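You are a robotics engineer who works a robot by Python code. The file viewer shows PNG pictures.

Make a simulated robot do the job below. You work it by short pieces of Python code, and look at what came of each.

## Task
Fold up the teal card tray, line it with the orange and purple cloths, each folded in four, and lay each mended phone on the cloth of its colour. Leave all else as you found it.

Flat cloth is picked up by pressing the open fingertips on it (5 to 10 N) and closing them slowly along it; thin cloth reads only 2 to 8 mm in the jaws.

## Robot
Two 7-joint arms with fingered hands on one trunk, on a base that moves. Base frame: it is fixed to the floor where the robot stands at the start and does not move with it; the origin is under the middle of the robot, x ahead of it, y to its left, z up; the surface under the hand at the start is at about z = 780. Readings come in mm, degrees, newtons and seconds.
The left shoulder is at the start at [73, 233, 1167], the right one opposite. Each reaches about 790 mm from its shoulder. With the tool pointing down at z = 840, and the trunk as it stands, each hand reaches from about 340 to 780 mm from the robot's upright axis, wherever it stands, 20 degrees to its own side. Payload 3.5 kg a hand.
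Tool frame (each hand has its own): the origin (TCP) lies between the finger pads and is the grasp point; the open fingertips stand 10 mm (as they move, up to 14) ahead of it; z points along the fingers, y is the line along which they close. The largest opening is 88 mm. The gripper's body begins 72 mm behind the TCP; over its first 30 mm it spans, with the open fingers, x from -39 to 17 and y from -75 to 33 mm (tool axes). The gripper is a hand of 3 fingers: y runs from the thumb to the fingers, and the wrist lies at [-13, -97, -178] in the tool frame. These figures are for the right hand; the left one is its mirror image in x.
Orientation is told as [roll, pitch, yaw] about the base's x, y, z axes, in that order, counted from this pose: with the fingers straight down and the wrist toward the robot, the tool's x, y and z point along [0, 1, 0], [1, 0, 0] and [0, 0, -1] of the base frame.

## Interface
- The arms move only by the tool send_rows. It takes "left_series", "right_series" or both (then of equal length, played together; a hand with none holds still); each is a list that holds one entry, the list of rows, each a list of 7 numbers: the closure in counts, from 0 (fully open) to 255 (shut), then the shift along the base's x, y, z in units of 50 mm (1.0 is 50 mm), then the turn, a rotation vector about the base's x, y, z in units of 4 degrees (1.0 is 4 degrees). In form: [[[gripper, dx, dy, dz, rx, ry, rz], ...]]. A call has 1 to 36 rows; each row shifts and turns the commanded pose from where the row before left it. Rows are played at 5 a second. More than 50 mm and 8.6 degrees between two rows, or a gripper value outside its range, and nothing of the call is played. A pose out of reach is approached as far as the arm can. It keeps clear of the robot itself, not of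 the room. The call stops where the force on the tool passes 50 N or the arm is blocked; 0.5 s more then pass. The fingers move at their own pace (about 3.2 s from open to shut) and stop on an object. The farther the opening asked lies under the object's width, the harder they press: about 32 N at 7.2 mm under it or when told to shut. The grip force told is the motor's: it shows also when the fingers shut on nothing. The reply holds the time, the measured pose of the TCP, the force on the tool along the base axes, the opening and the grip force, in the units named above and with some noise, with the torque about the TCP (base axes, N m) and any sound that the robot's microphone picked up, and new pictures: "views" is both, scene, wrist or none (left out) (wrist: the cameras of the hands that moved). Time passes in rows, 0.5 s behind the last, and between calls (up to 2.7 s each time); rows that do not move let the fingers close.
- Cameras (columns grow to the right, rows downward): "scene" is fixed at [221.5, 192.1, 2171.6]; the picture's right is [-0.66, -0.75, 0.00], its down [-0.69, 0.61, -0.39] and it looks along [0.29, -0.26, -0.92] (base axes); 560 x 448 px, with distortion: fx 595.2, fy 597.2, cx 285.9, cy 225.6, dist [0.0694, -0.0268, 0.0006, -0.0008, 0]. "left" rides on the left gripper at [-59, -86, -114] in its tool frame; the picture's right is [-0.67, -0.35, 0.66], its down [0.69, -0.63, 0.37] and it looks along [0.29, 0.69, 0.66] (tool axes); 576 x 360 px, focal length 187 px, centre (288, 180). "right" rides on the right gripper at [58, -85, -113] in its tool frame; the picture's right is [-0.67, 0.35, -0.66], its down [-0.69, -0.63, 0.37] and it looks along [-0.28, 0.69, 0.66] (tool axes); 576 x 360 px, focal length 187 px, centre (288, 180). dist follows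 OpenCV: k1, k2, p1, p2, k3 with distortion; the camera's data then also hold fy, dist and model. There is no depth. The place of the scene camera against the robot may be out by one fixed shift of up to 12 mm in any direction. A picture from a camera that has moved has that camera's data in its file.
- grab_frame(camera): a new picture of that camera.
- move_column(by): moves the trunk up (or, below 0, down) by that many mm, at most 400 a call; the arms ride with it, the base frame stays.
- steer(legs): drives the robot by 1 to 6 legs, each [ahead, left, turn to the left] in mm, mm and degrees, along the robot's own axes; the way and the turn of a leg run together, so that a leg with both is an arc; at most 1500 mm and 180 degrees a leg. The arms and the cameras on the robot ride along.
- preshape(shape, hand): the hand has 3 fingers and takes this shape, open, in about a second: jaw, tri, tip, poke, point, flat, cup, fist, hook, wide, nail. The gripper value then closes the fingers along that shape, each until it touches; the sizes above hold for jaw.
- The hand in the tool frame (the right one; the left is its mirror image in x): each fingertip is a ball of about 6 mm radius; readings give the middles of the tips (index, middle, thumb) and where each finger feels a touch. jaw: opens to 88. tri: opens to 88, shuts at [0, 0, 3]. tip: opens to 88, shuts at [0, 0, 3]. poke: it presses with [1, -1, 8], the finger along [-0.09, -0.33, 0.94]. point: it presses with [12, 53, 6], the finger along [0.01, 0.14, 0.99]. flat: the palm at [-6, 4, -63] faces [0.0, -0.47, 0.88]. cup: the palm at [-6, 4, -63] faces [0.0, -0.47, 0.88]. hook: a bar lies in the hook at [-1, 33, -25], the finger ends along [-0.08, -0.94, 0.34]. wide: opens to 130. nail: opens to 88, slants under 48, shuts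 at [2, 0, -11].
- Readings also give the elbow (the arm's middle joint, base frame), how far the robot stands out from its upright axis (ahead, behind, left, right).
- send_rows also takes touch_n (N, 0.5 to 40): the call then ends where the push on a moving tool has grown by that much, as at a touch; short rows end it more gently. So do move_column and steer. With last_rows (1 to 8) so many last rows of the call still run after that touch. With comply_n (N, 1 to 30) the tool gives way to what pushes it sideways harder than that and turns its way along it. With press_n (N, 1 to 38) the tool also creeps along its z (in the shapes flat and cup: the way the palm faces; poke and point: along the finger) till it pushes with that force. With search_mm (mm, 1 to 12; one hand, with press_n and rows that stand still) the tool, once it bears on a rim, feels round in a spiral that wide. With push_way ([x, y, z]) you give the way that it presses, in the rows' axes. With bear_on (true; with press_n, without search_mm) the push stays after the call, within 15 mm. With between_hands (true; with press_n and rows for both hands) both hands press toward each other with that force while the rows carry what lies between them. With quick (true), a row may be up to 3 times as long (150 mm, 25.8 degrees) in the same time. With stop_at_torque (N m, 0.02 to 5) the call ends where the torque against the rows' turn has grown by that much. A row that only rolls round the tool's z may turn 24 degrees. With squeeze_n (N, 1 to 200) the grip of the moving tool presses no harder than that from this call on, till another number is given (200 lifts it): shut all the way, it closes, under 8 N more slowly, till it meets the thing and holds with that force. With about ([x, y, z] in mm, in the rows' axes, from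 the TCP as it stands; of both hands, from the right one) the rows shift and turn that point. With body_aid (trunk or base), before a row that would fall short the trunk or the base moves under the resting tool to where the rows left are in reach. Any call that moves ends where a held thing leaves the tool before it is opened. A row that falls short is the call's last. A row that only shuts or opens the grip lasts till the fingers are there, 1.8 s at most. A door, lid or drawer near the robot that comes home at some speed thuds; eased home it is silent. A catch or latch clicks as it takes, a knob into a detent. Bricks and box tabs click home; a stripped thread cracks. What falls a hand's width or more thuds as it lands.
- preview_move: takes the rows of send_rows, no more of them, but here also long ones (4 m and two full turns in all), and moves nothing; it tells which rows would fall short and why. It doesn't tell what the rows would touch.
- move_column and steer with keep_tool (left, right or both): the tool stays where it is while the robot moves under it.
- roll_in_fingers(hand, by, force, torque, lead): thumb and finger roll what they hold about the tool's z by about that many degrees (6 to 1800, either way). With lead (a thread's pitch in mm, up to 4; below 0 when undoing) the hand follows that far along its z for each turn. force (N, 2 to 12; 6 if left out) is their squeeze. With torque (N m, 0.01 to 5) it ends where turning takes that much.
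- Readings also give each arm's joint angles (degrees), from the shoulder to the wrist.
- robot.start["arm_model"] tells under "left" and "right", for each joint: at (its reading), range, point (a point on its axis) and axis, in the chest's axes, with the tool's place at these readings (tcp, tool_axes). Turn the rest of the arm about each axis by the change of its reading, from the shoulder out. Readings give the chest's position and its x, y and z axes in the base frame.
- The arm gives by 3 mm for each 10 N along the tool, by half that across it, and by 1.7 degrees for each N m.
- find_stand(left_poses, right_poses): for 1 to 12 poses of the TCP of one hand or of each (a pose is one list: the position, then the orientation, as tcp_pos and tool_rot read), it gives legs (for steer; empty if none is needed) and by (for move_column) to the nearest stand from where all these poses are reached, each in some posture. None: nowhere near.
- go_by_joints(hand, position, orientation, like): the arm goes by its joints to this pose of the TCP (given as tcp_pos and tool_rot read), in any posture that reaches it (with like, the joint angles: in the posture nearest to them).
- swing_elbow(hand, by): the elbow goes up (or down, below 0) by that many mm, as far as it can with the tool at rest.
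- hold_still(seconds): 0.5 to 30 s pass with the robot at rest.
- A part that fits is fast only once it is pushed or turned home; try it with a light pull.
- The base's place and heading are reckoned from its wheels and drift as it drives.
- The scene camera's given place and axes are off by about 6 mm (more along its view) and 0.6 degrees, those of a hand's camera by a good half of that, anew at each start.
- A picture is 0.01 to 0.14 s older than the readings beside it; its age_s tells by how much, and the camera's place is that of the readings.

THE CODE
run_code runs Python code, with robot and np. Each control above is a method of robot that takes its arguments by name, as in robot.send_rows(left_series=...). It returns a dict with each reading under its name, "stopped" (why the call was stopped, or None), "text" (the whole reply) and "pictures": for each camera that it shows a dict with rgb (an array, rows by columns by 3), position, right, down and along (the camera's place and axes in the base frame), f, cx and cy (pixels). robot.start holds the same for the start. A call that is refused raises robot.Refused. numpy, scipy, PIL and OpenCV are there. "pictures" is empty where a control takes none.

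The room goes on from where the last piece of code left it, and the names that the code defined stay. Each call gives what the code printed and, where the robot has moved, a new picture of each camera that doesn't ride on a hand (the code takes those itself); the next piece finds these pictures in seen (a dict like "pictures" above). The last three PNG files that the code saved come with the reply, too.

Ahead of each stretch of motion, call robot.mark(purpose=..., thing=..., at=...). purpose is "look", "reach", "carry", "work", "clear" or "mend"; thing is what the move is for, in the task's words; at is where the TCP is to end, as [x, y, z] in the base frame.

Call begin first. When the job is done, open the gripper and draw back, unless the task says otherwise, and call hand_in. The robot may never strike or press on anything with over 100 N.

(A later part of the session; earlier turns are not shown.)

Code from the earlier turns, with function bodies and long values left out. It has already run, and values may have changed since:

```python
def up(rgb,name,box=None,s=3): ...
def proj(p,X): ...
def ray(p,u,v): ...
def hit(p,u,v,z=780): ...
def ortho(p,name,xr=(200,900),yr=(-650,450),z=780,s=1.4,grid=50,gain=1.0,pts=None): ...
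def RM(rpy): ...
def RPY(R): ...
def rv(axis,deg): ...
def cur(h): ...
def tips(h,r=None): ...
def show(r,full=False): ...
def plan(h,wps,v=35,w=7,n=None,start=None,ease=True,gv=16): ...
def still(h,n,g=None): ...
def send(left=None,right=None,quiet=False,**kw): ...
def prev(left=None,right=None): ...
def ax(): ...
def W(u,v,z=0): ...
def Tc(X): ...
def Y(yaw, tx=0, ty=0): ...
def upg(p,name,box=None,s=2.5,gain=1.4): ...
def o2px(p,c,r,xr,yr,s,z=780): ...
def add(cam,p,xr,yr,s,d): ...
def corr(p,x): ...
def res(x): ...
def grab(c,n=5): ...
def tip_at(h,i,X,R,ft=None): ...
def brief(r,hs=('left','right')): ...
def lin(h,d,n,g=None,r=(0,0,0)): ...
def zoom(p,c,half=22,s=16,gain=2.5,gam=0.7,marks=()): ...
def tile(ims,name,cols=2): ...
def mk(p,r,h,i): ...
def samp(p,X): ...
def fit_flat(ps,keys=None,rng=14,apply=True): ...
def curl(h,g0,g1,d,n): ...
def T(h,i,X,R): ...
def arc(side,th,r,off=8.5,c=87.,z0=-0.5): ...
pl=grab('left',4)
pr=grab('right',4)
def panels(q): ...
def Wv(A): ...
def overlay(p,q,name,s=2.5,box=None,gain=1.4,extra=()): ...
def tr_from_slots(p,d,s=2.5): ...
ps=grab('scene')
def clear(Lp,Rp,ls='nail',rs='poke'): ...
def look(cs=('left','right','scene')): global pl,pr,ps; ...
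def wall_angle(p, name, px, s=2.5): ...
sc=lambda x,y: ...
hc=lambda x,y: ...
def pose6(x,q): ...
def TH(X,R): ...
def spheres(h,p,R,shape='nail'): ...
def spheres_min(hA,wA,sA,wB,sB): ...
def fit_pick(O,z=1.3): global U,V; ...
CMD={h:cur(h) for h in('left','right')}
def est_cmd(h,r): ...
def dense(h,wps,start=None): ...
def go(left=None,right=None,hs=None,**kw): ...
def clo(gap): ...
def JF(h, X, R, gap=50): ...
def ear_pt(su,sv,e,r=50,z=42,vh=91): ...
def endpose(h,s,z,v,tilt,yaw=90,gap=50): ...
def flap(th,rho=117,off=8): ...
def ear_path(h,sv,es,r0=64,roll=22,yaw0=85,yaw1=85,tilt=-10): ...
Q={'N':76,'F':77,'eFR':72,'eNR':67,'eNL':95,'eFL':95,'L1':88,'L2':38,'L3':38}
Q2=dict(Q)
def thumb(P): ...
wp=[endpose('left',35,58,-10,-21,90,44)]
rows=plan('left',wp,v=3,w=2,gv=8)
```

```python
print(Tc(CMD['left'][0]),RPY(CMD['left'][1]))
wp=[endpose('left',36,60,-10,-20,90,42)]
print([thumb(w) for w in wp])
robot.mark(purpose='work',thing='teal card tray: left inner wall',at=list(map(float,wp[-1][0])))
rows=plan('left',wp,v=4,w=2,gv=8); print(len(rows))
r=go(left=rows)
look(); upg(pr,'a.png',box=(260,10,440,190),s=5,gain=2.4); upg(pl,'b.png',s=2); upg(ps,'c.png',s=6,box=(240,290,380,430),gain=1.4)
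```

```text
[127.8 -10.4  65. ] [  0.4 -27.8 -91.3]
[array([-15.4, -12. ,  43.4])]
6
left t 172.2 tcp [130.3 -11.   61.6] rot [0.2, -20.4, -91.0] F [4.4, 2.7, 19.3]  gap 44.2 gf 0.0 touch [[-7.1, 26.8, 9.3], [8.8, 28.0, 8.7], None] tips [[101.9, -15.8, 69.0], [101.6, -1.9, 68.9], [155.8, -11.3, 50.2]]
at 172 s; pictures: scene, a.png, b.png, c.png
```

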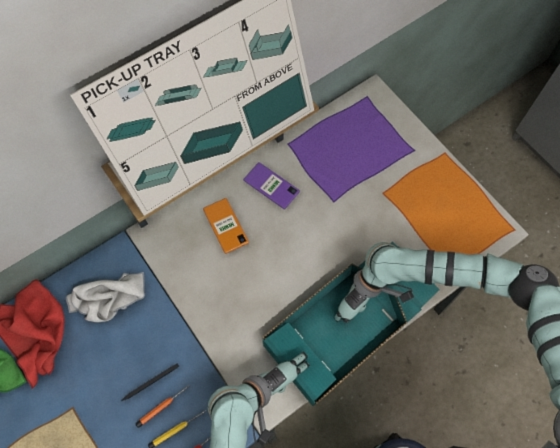

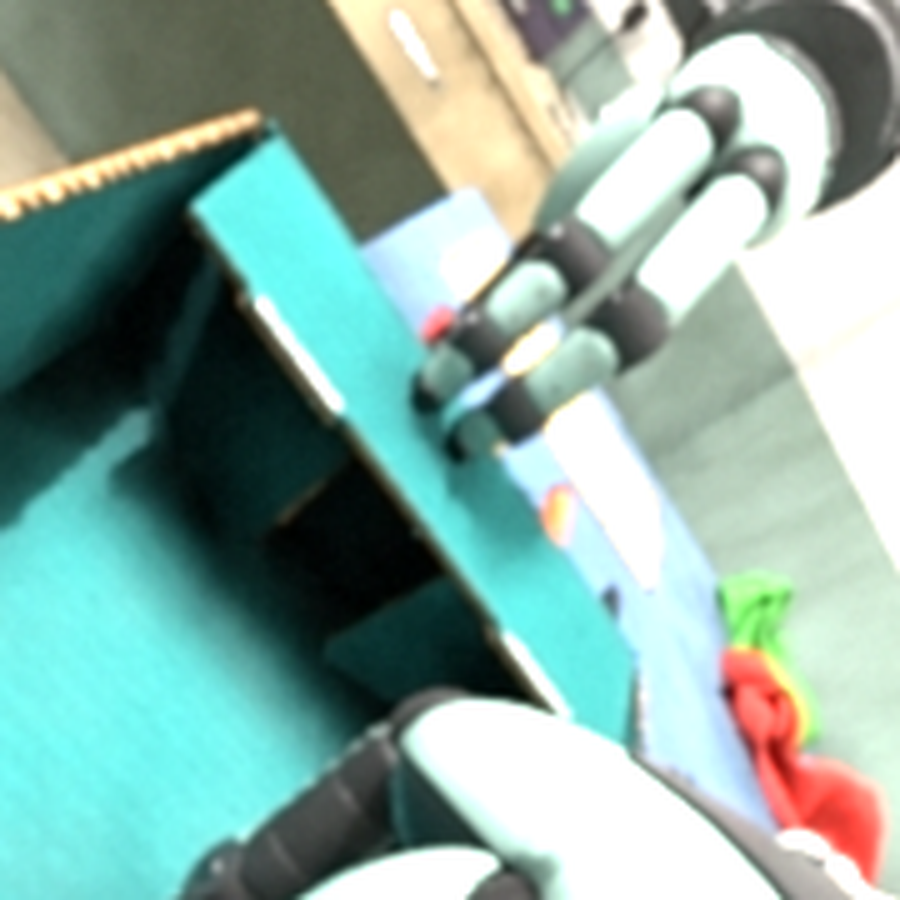

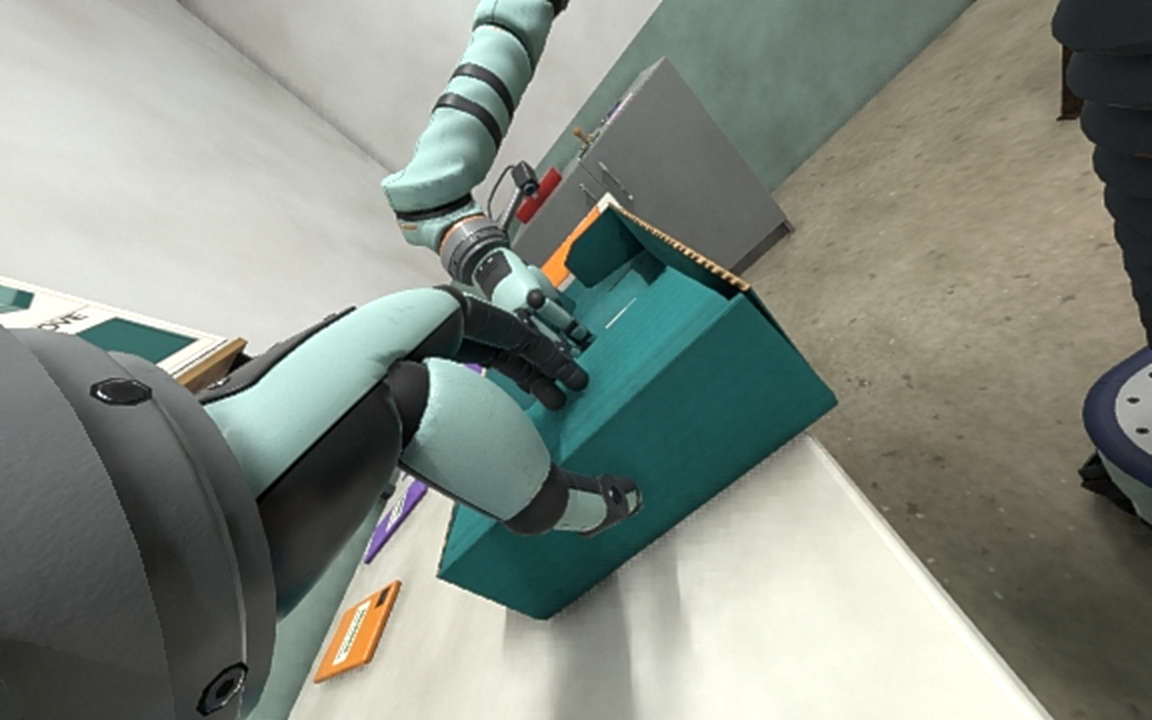

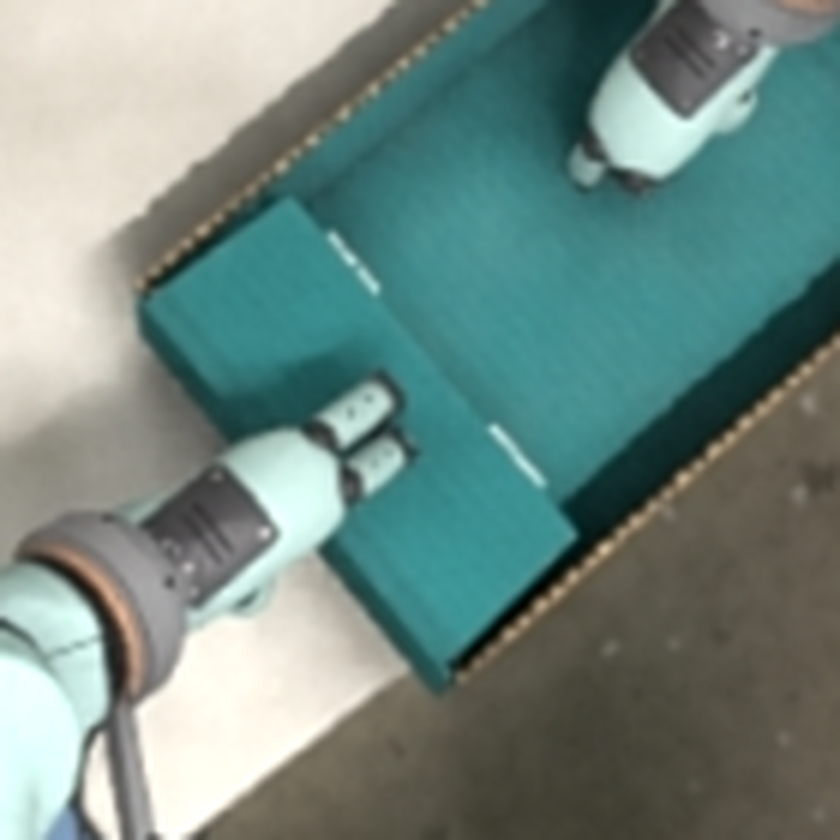

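```python
wp=[endpose('left',34,67,-10,-18,90,40)]
print([thumb(w) for w in wp])
robot.mark(purpose='work',thing='teal card tray: left inner wall',at=list(map(float,wp[-1][0])))
rows=plan('left',wp,v=3,w=2,gv=8,ease=False); print(len(rows))
r=go(left=rows)
look(); upg(pr,'a.png',box=(260,10,440,190),s=5,gain=3); upg(pl,'b.png',s=2)
Q2.update(N=87,F=87,eNL=100,eFL=112,L1=91,L2=50,L3=45); overlay(pr,Q2,'c.png',s=5,box=(260,10,440,190),gain=3)
```

```text
[array([-16.1, -12. ,  52.8])]
3
left t 173.3 tcp [132.7 -11.4  64.2] rot [0.2, -17.7, -91.1] F [2.7, 1.3, 6.0]  gap 39.8 gf 0.1 touch [None, [8.4, 26.5, 9.6], None] tips [[107.0, -15.7, 68.9], [105.7, -1.8, 68.9], [158.1, -11.2, 53.0]]
at 173 s; pictures: scene, a.png, b.png, c.png
```

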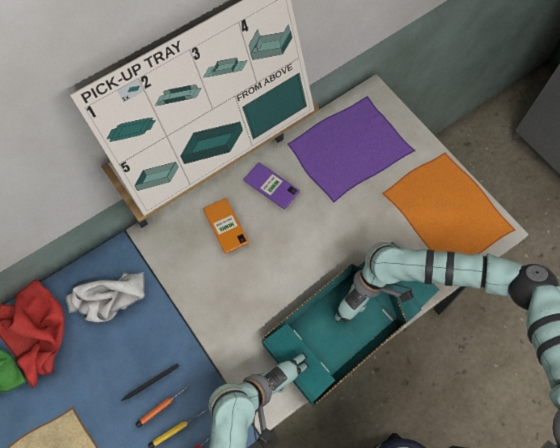

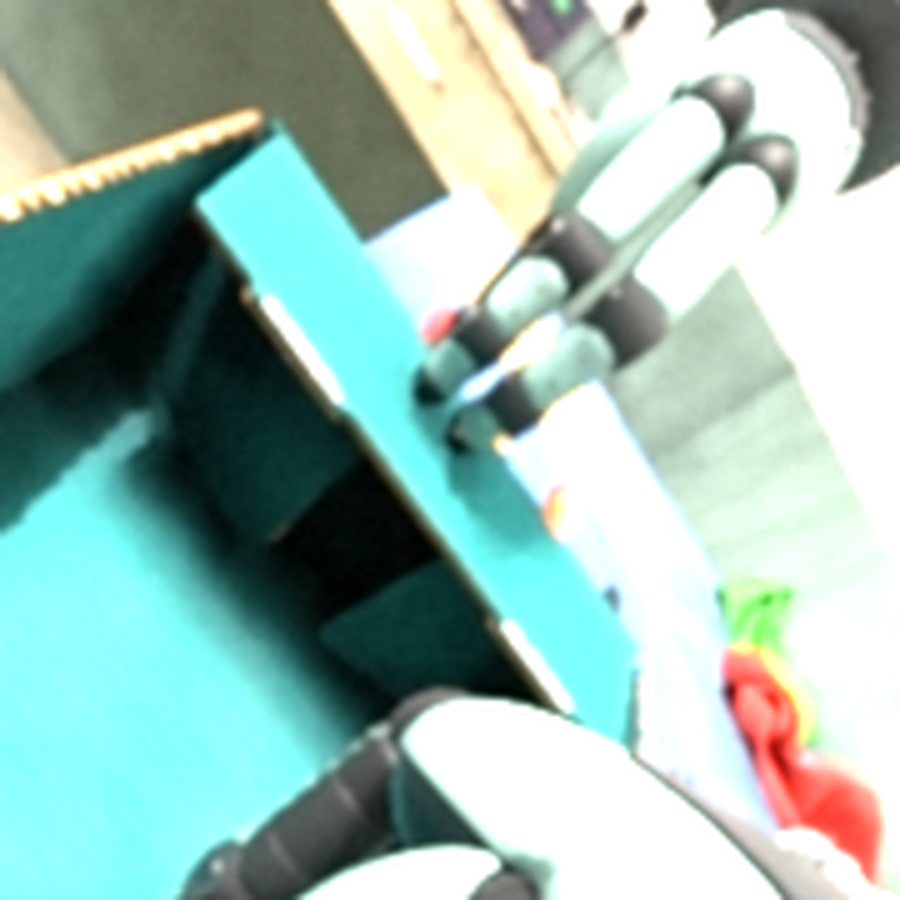

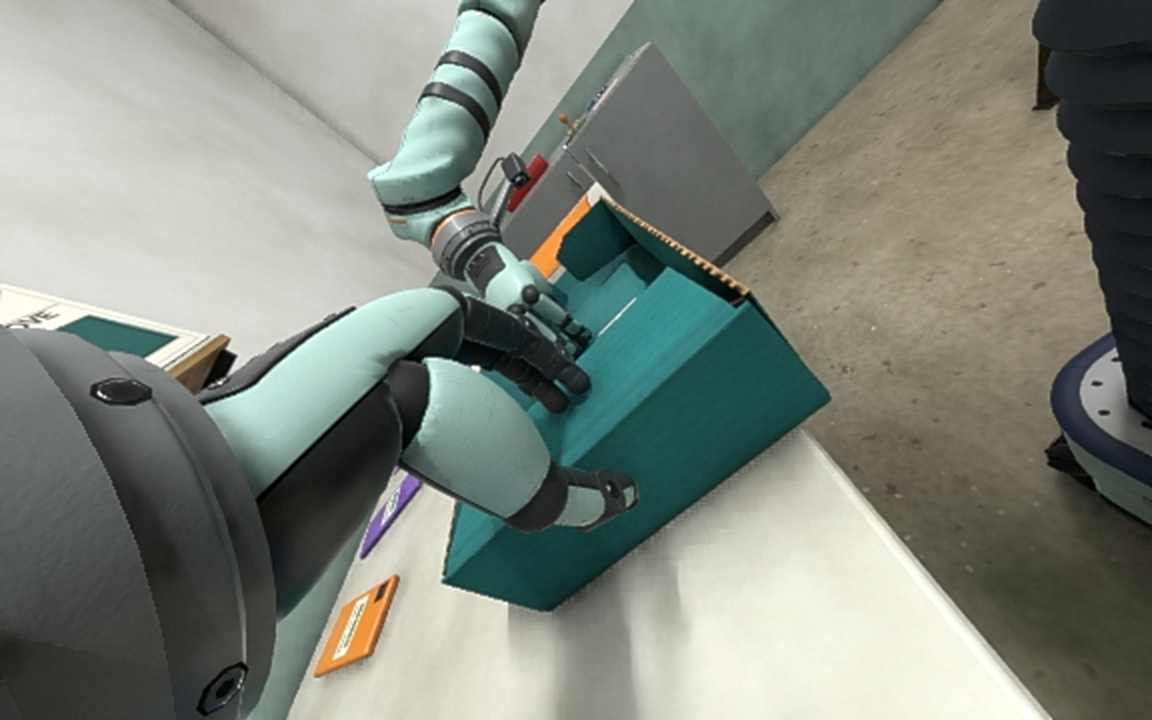

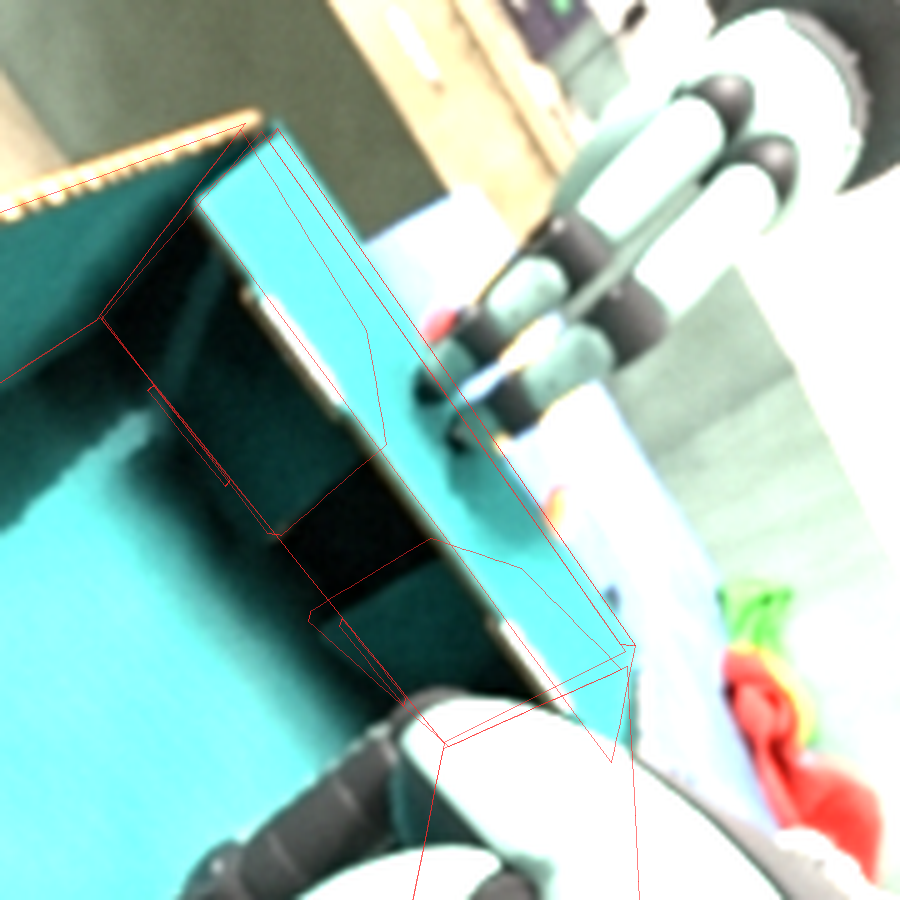

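```python
pl=grab('left',10); pr=grab('right',12)
upg(pl,'a.png',box=(290,100,430,220),s=8,gain=2.2)
overlay(pl,Q2,'b.png',s=8,box=(290,100,430,220),gain=2.2)
a=np.clip((pr['rgb']/255.)**0.55*400,0,255); up(a,'c.png',(270,20,410,180),6)
```

```text
at 173 s; pictures: a.png, b.png, c.png
```

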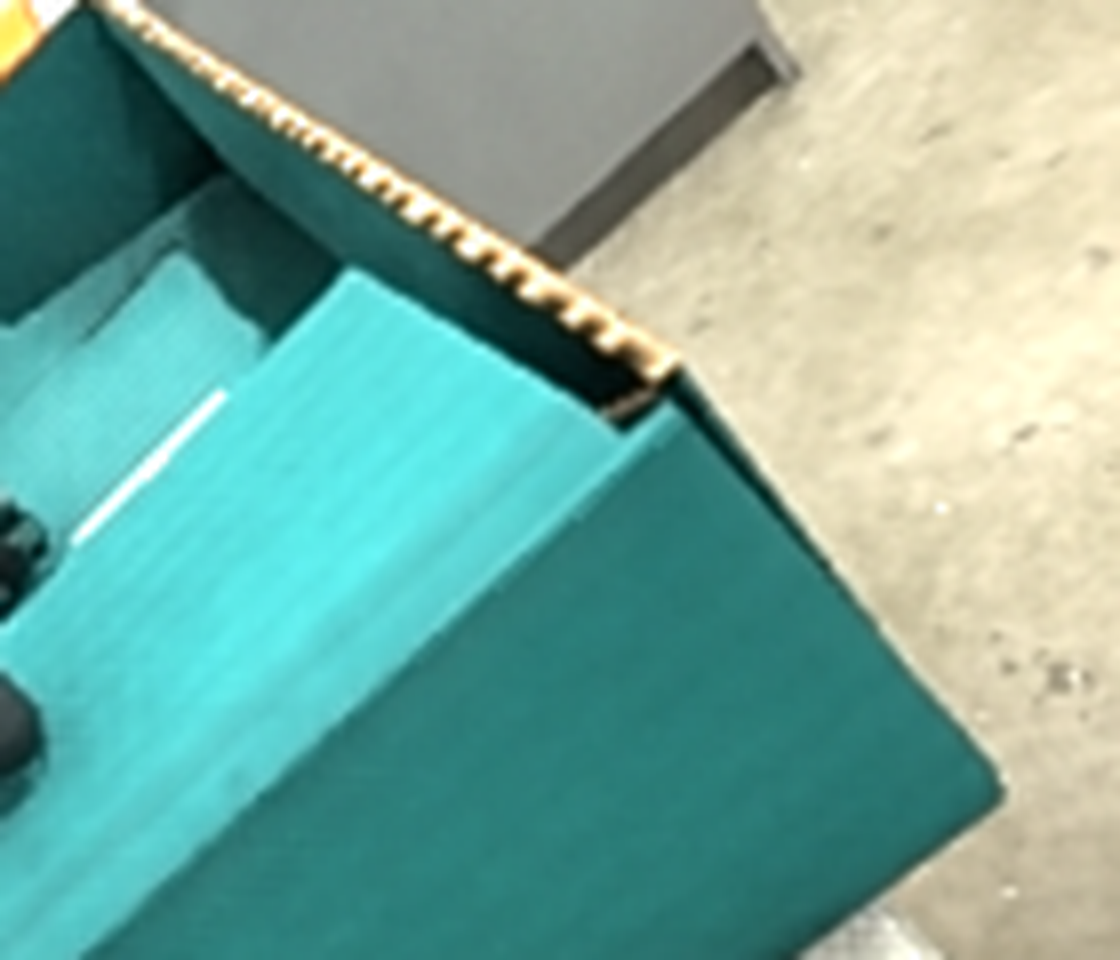

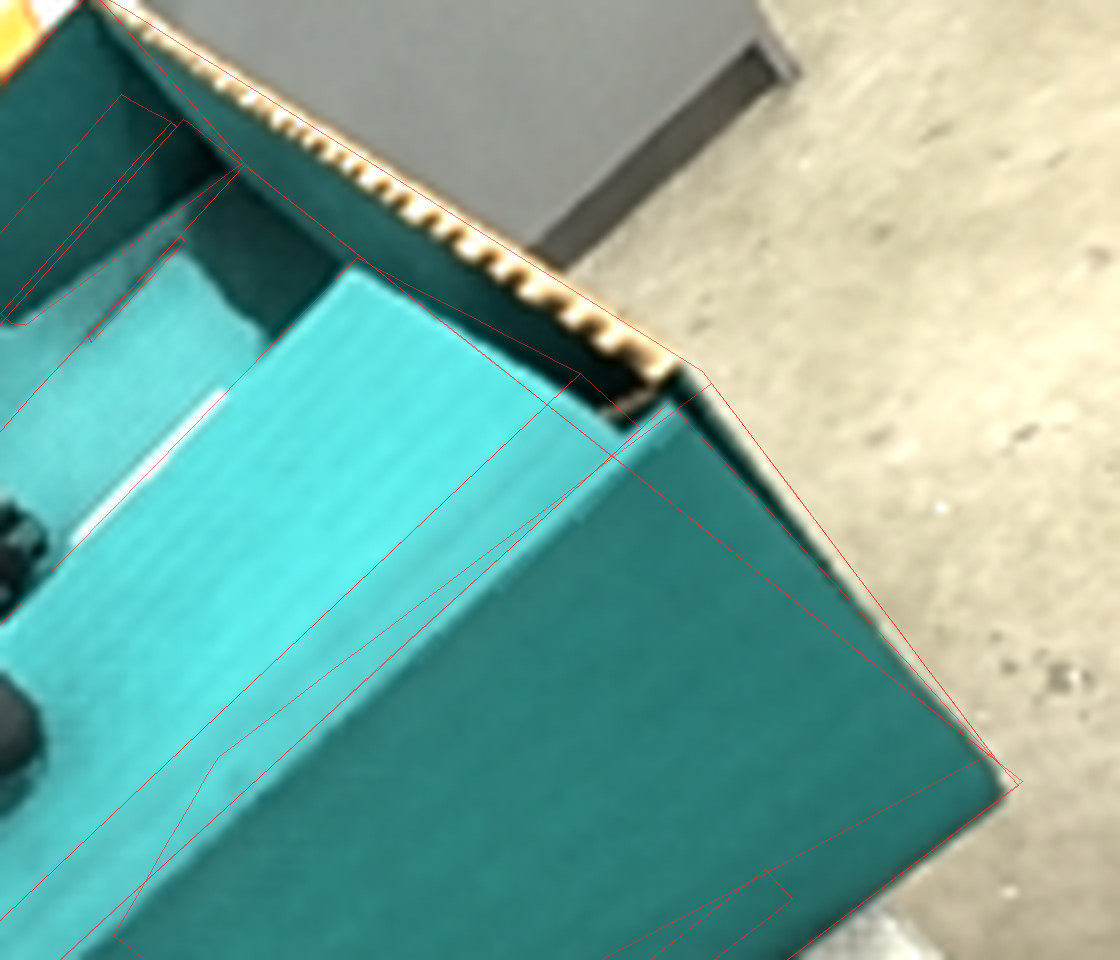

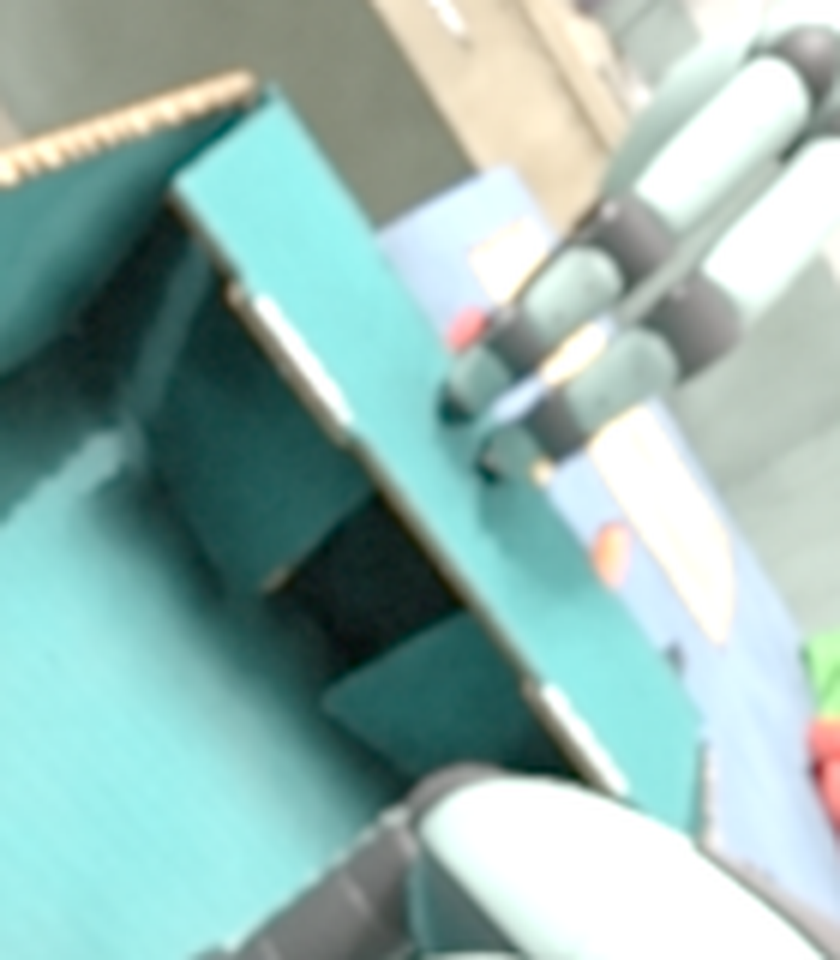

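```python
wp=[endpose('left',30,71.5,-10,-21,90,40)]
print([thumb(w) for w in wp])
robot.mark(purpose='work',thing='teal card tray: left inner wall',at=list(map(float,wp[-1][0])))
rows=plan('left',wp,v=2,w=2,gv=8,ease=False); print(len(rows))
r=go(left=rows)
look(); 
def gam(p,name,box,s,g=0.55,k=400): up(np.clip((p['rgb']/255.)**g*k,0,255),name,box,s)
gam(pr,'a.png',(270,20,410,180),6); upg(pl,'b.png',s=2)
```

```text
[array([-19.3, -12. ,  54.7])]
3
left t 174.4 tcp [135.8 -11.3  65.7] rot [0.0, -20.0, -91.1] F [0.3, 0.7, 3.6]  gap 39.6 gf 0.1 touch [None, [9.0, 25.0, 9.9], None] tips [[110.3, -15.7, 71.5], [110.5, -2.0, 71.0], [160.3, -11.0, 55.3]]
at 174 s; pictures: scene, a.png, b.png
```

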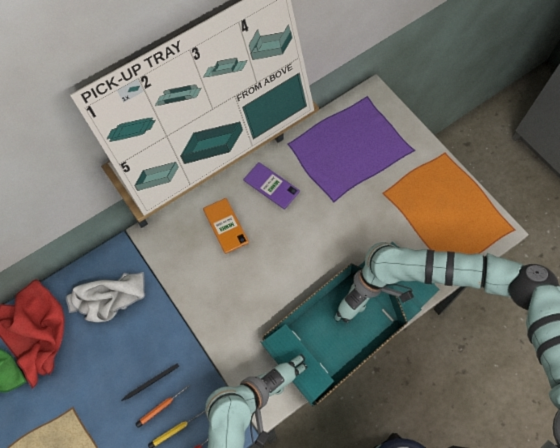

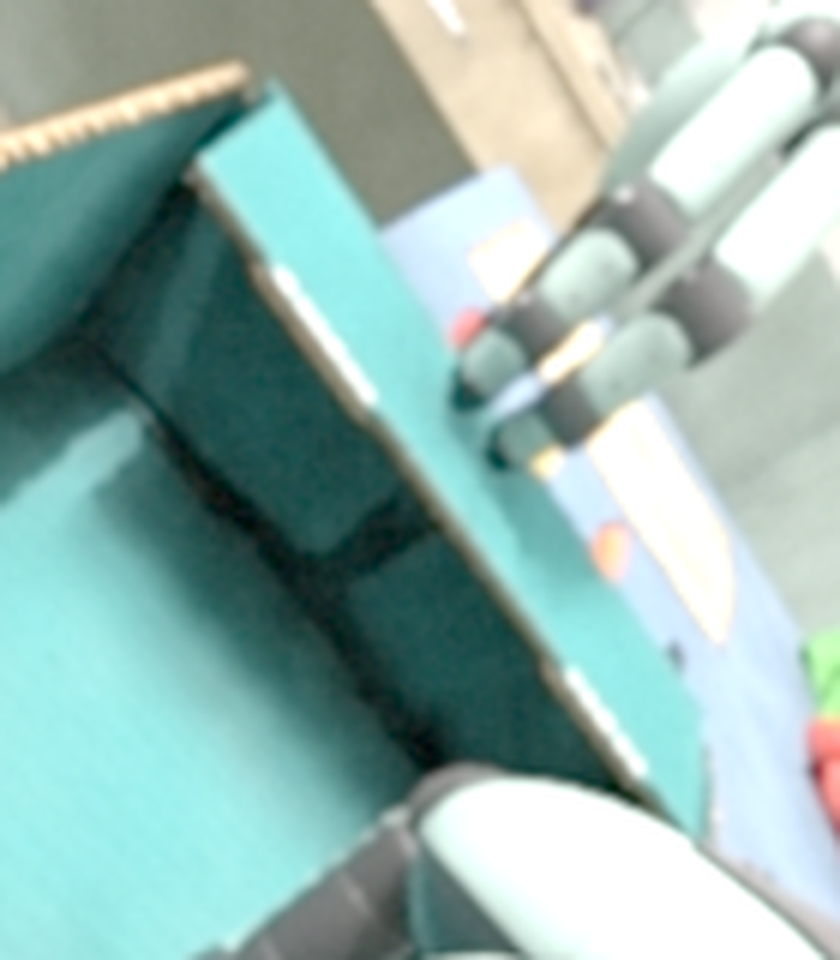

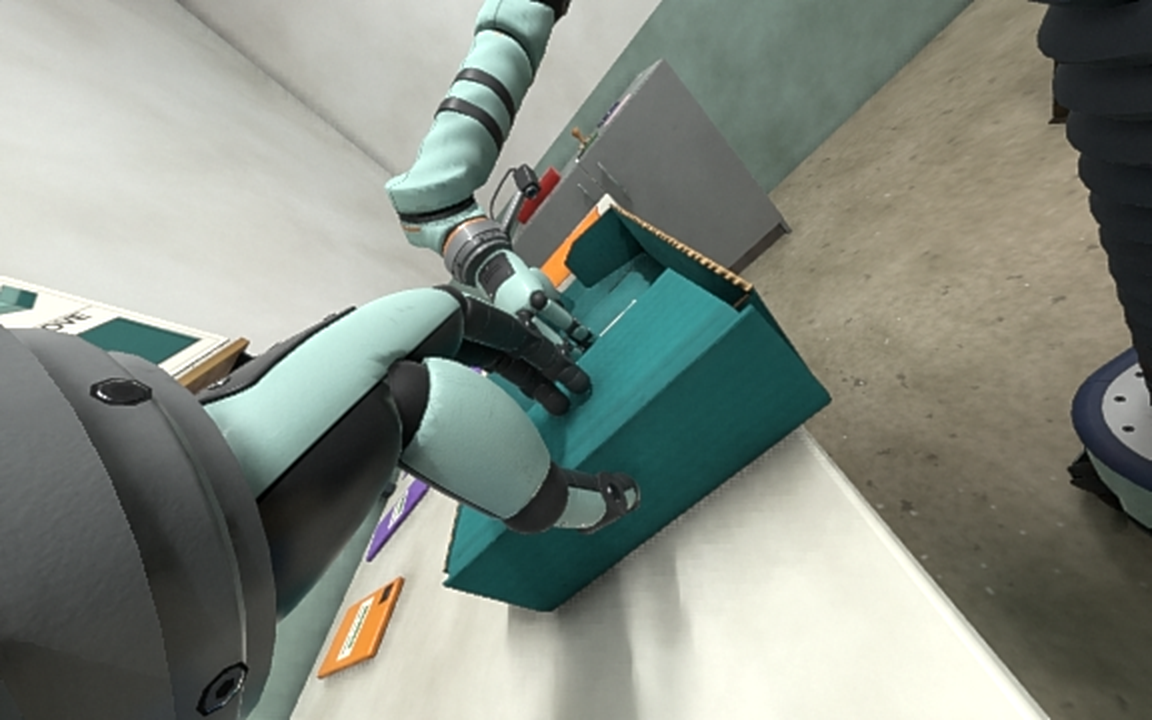

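```python
wp=[endpose('left',33,60,-9,-15,90,36),endpose('left',33,49,-8,-6,90,31),endpose('left',28,39,-7,0,90,24)]
print([thumb(w) for w in wp], [clear(w,cur('right'),'open','shut') for w in wp])
robot.mark(purpose='work',thing='teal card tray: left inner wall',at=list(map(float,wp[-1][0])))
rows=plan('left',wp,v=6,w=3,gv=7); print(len(rows)); prev(left=rows)
r=go(left=rows)
look(); gam(pr,'a.png',(250,20,410,180),5); upg(pl,'b.png',s=2)
```

```text
[array([-13.9, -11. ,  49.5]), array([-10. , -10. ,  46.5]), array([-8., -9., 41.])] [(np.float64(80.0), (9, 11)), (np.float64(74.7), (10, 11)), (np.float64(71.9), (10, 11))]
10
every row is in reach
left fingertips at the last pose, as now bent (base frame): [[357.0, 6.0, 819.0], [371.0, 6.0, 818.0], [363.0, 59.0, 821.0]]
left t 176.6 tcp [129.4  -9.2  43.5] rot [-0.1, 0.7, -91.0] F [-0.4, -1.1, 8.0]  gap 27.4 gf 5.4 touch [[-4.7, 15.2, 5.8], [11.4, 18.2, 7.0], [-0.7, -10.3, 1.5]] tips [[110.5, -13.9, 40.7], [107.7, 0.8, 39.4], [145.7, -9.9, 41.3]]
at 177 s; pictures: scene, a.png, b.png
```

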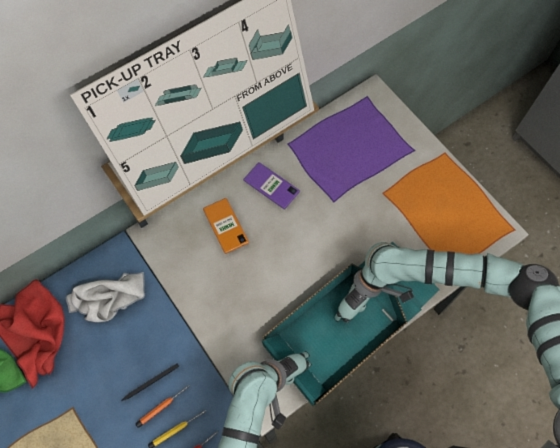

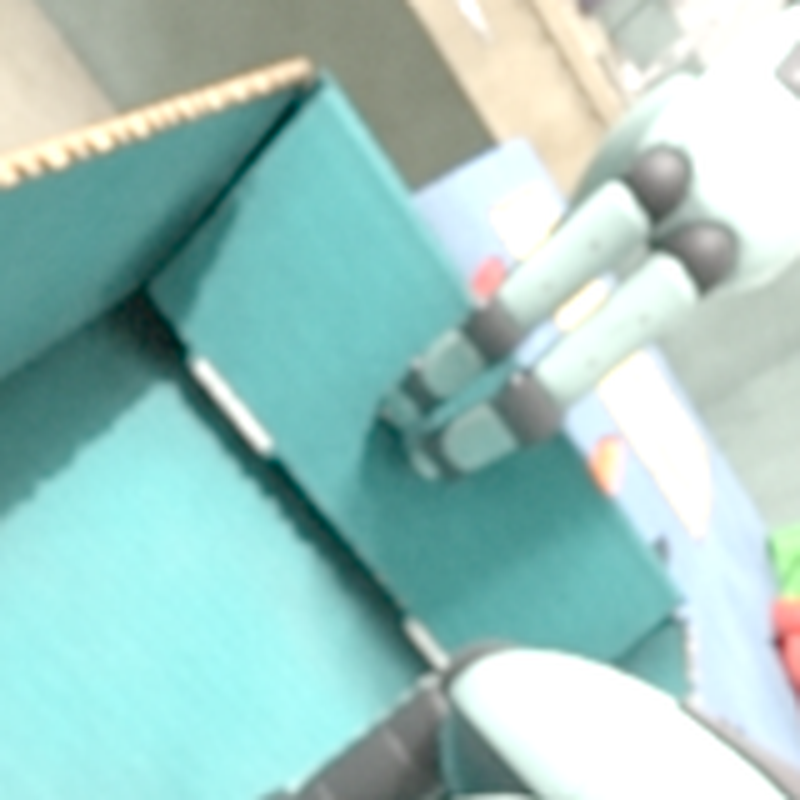

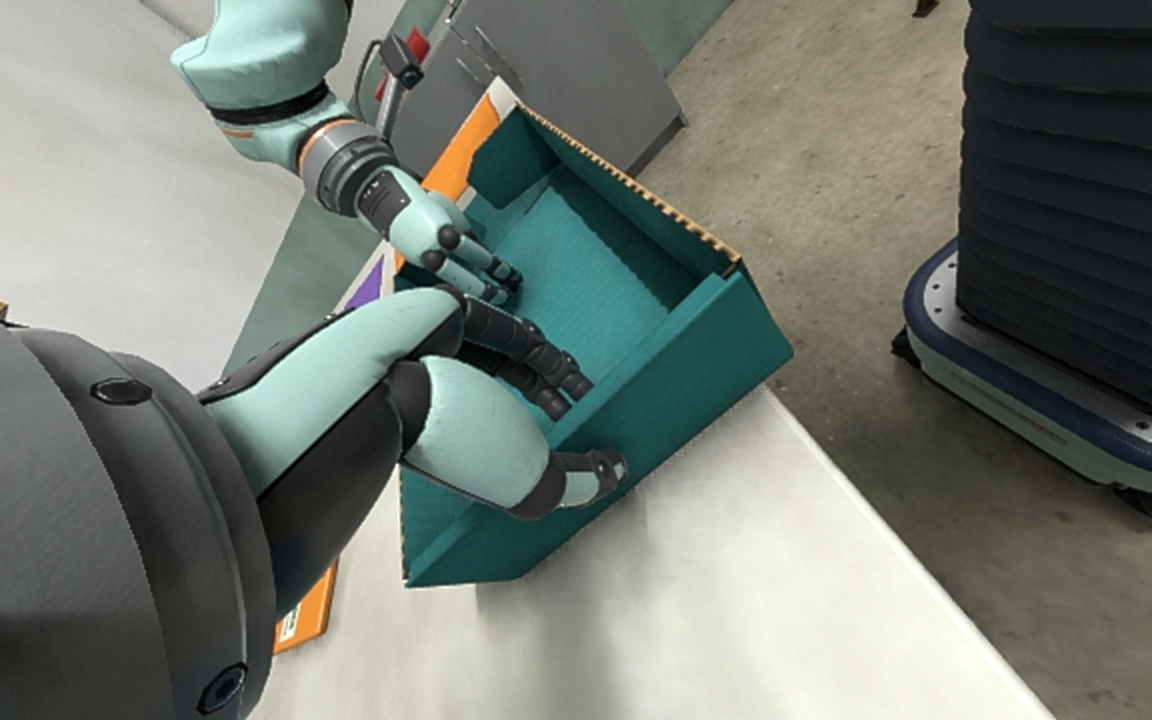

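```python
wp=[endpose('left',19.5,32,-5,0,90,15),endpose('left',12.5,29,-4,0,90,6)]
print([thumb(w) for w in wp])
robot.mark(purpose='work',thing='teal card tray: left inner wall, tabs into slots',at=list(map(float,wp[-1][0])))
rows=plan('left',wp,v=4,w=3,gv=9)+still('left',2,wp[-1][2]); print(len(rows))
r=go(left=rows,squeeze_n=18)
print(r['text'])
look(); gam(pr,'a.png',(250,20,410,180),5); upg(pl,'b.png',s=2)
```

```text
[array([-7.5, -7. , 34. ]), array([-5.5, -6. , 31. ])]
10
left t 179.7 tcp [134.2  -6.5  33.6] rot [-0.1, 0.5, -91.1] F [-0.4, -6.2, 6.3] [-0.39, -5.87, 6.37] gap 24.1 gf 18.1 touch [[-5.3, 15.7, 3.4], [10.2, 16.7, 4.9], [-0.9, -6.5, -0.1]] tips [[116.6, -11.5, 30.3], [114.4, 2.2, 30.2], [143.8, -7.7, 34.4]] 
t: 179.7
left_tcp_pos: [364.7, 36.0, 814.6]
left_tool_rot: [-0.1, 0.5, -91.1]
left_force: [-0.4, -6.2, 6.3]
left_mean force: [-0.39, -5.87, 6.37]
left_wrist_torque: [-0.04, 0.21, 0.0]
left_finger_gap: 24.1
left_grasp_force: 18.1
left_shape: jaw
left_fingertips: [[-5.0, 17.6, 3.2], [8.6, 19.9, 3.2], [-1.2, -9.6, -0.7]]
left_touch: [[-5.3, 15.7, 3.4], [10.2, 16.7, 4.9], [-0.9, -6.5, -0.1]]
left_joint angles: [59.5, 32.5, -53.8, 81.8, 104.6, -74.0, -23.2]
left_elbow: [187.0, 345.0, 1005.0]
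right_tcp_pos: [378.0, -154.6, 790.8]
right_tool_rot: [-0.3, -0.4, 88.1]
right_force: [4.4, 3.2, 23.1]
right_mean force: [4.42, 3.3, 23.14]
right_still pressing with: 22
right_wrist_torque: [-0.24, 0.02, 0.2]
right_finger_gap: 0.0
right_grasp_force: 14.8
right_shape: jaw
right_fingertips: [[4.3, -3.0, 1.2], [-9.1, 1.4, 1.3], [-2.4, 3.9, -0.3]]
right_joint angles: [56.2, 50.9, -58.8, 80.7, 121.1, -66.5, -44.8]
right_elbow: [151.0, -405.0, 1037.0]
left joints allow a turn about the tool's z of: [90.0, -150.0]
trunk travel left (down, up): [-228.0, 227.0]
robot x, y, heading: [-128.2, 12.0, -0.1]
stands out: [580.0, 260.0, 410.0, 490.0]
chest position: [-117.7, 13.1, 1151.0]
chest axes: [[0.9906, -0.0027, -0.1371], [0.0028, 1.0, 0.0004], [0.1371, -0.0008, 0.9906]]
at 180 s; pictures: scene, a.png, b.png
```

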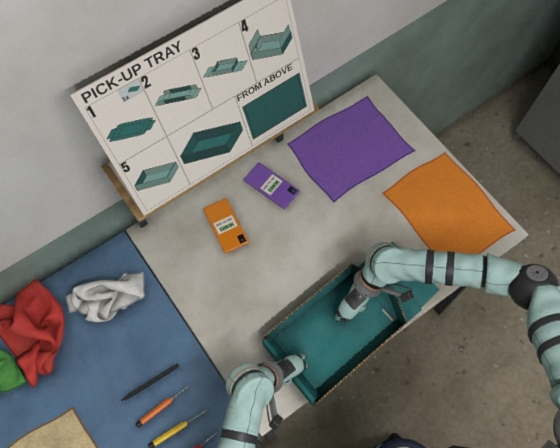

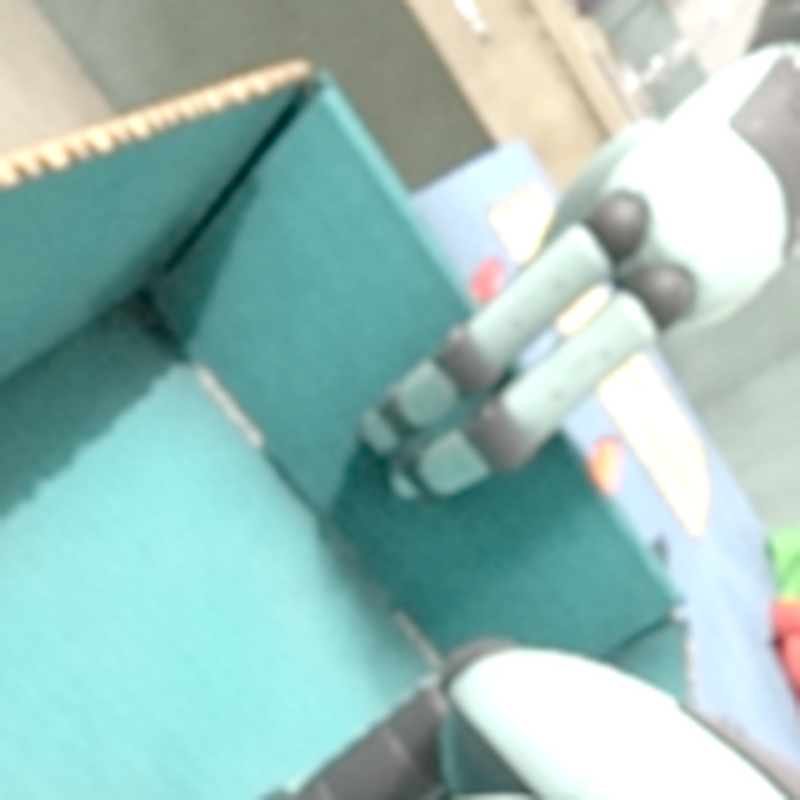

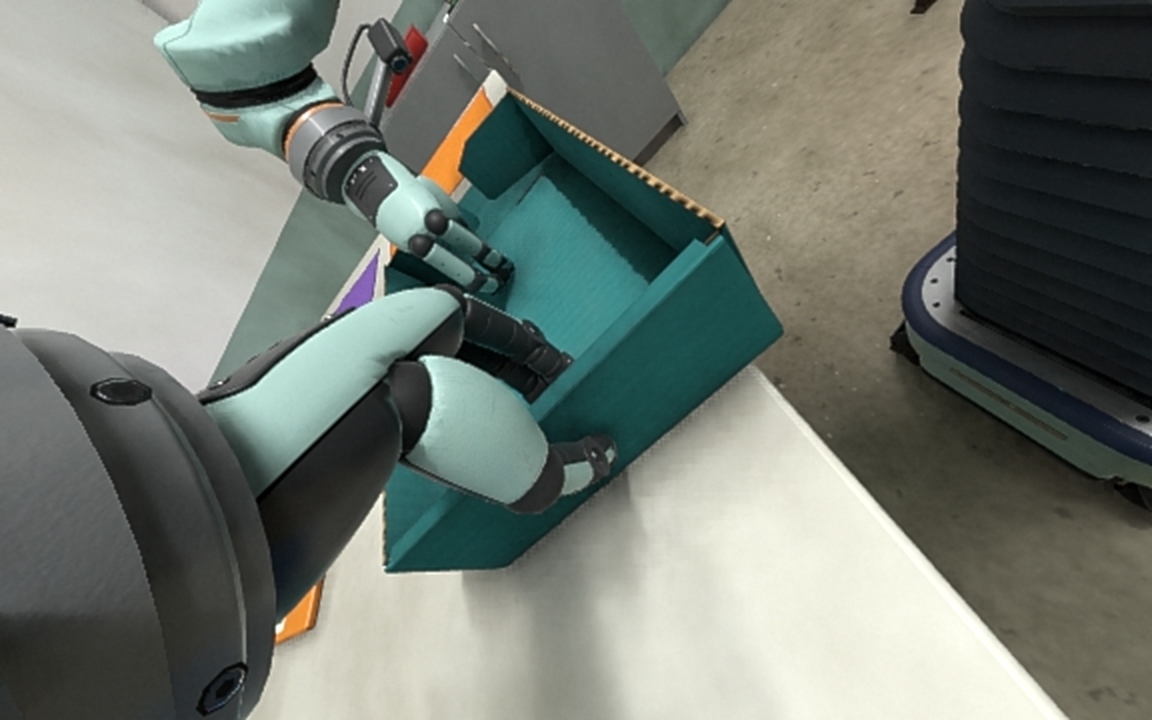

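```python
p,R=CMD['left']
wp=[(W(134,-6,35),Y(-90,-10),238)]
robot.mark(purpose='work',thing='teal card tray: left inner wall, tabs into slots',at=list(map(float,wp[-1][0])))
rows=plan('left',wp,v=3,w=2.5,gv=9,ease=False)+still('left',3,wp[-1][2]); print(len(rows))
r=go(left=rows,squeeze_n=24)
print([l for l in r['text'].split('\n') if 'sound' in l or 'heard' in l or 'click' in l])
look(); gam(pr,'a.png',(250,20,410,180),5); upg(pl,'b.png',s=2)
```

```text
7
left t 181.4 tcp [135.1  -6.   33.5] rot [-0.3, -9.0, -91.1] F [-1.7, -1.3, 2.1] [-1.15, -1.02, 1.76] gap 21.3 gf 24.2 touch [[-5.1, 15.6, 3.1], [9.2, 15.3, 2.6], [-1.0, -5.0, 0.7]] tips [[116.6, -11.5, 33.9], [116.9, 3.4, 34.1], [143.5, -6.6, 31.7]] 
[]
at 181 s; pictures: scene, a.png, b.png
```

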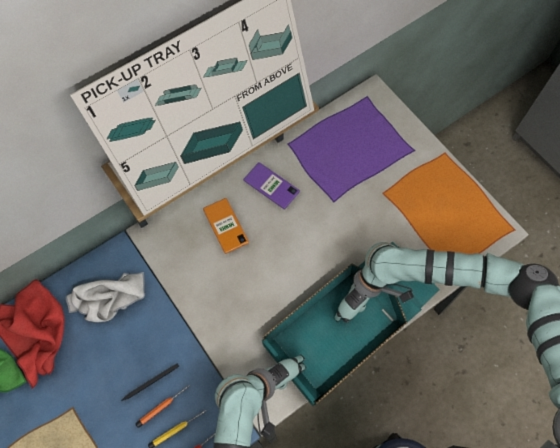

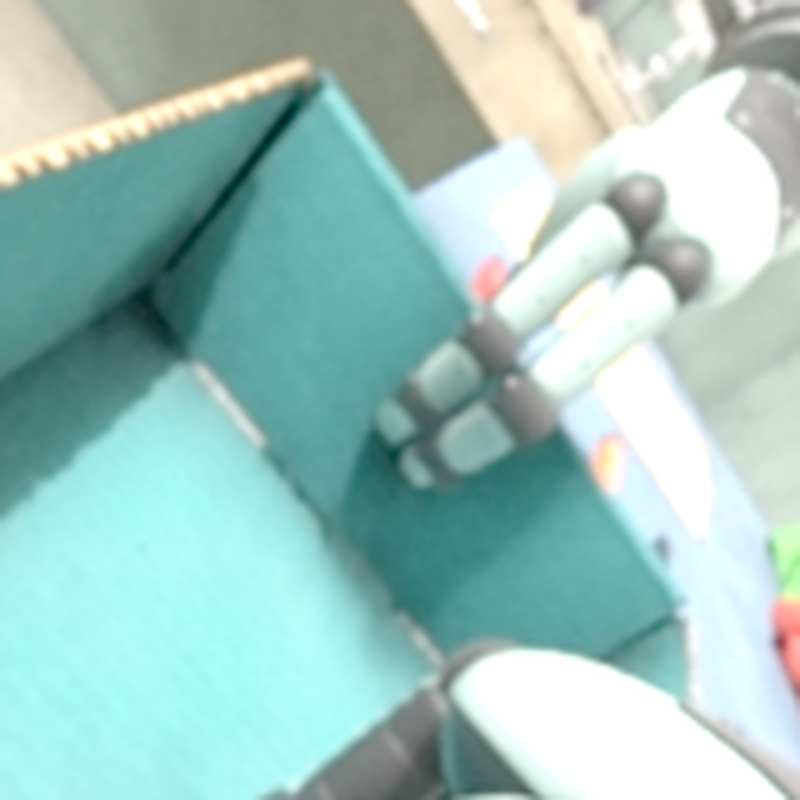

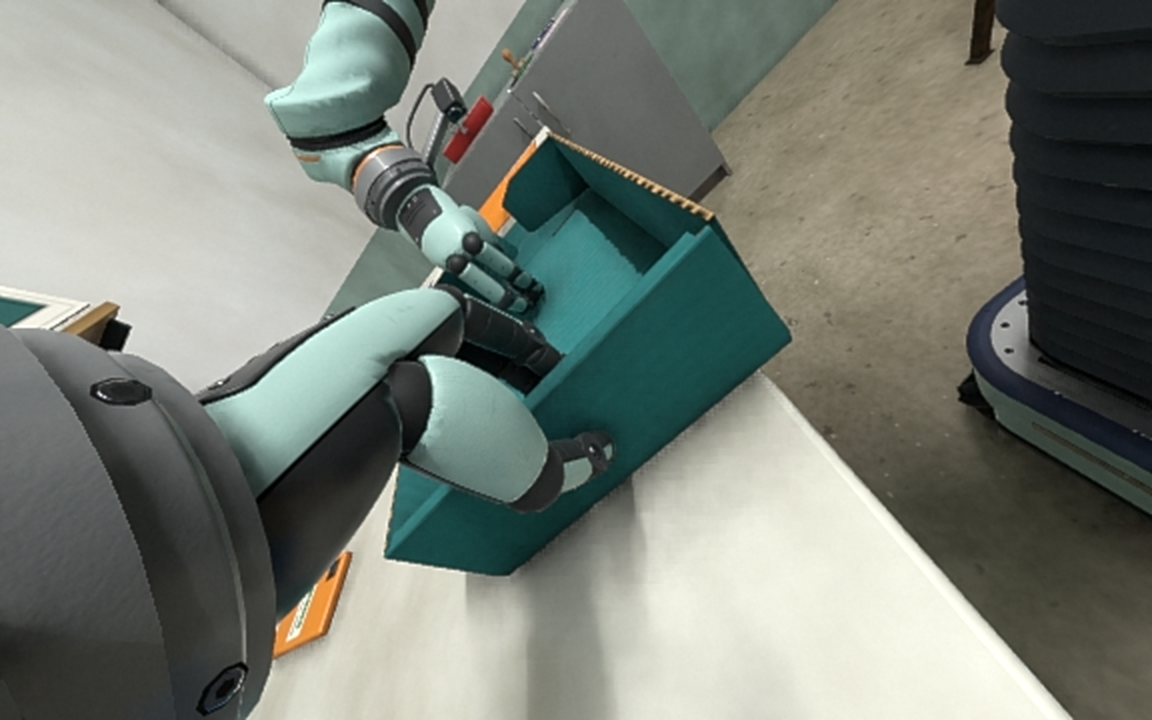

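```python
wp=[(W(131,-6,32),Y(-90,-7),clo(26)),(W(129,-5,18),Y(-90,-5),clo(29))]
robot.mark(purpose='work',thing='teal card tray: left inner wall, tabs into slots',at=list(map(float,wp[-1][0])))
rows=plan('left',wp,v=4,w=2.5,gv=20,ease=False); print(len(rows))
r=go(left=rows,touch_n=18)
look(); gam(pr,'a.png',(250,20,410,180),5); upg(pl,'b.png',s=2)
```

```text
7
left t 183.4 tcp [131.2  -4.8  16.8] rot [-0.4, -4.1, -91.1] F [0.6, 1.2, 2.1]  gap 31.9 gf 9.4 touch [[-4.2, 17.7, 4.0], [9.2, 17.5, 4.3], [-1.8, -8.3, 0.4]] tips [[108.6, -8.7, 15.7], [107.1, 4.1, 15.5], [145.1, -5.6, 15.9]]
at 183 s; pictures: scene, a.png, b.png
```

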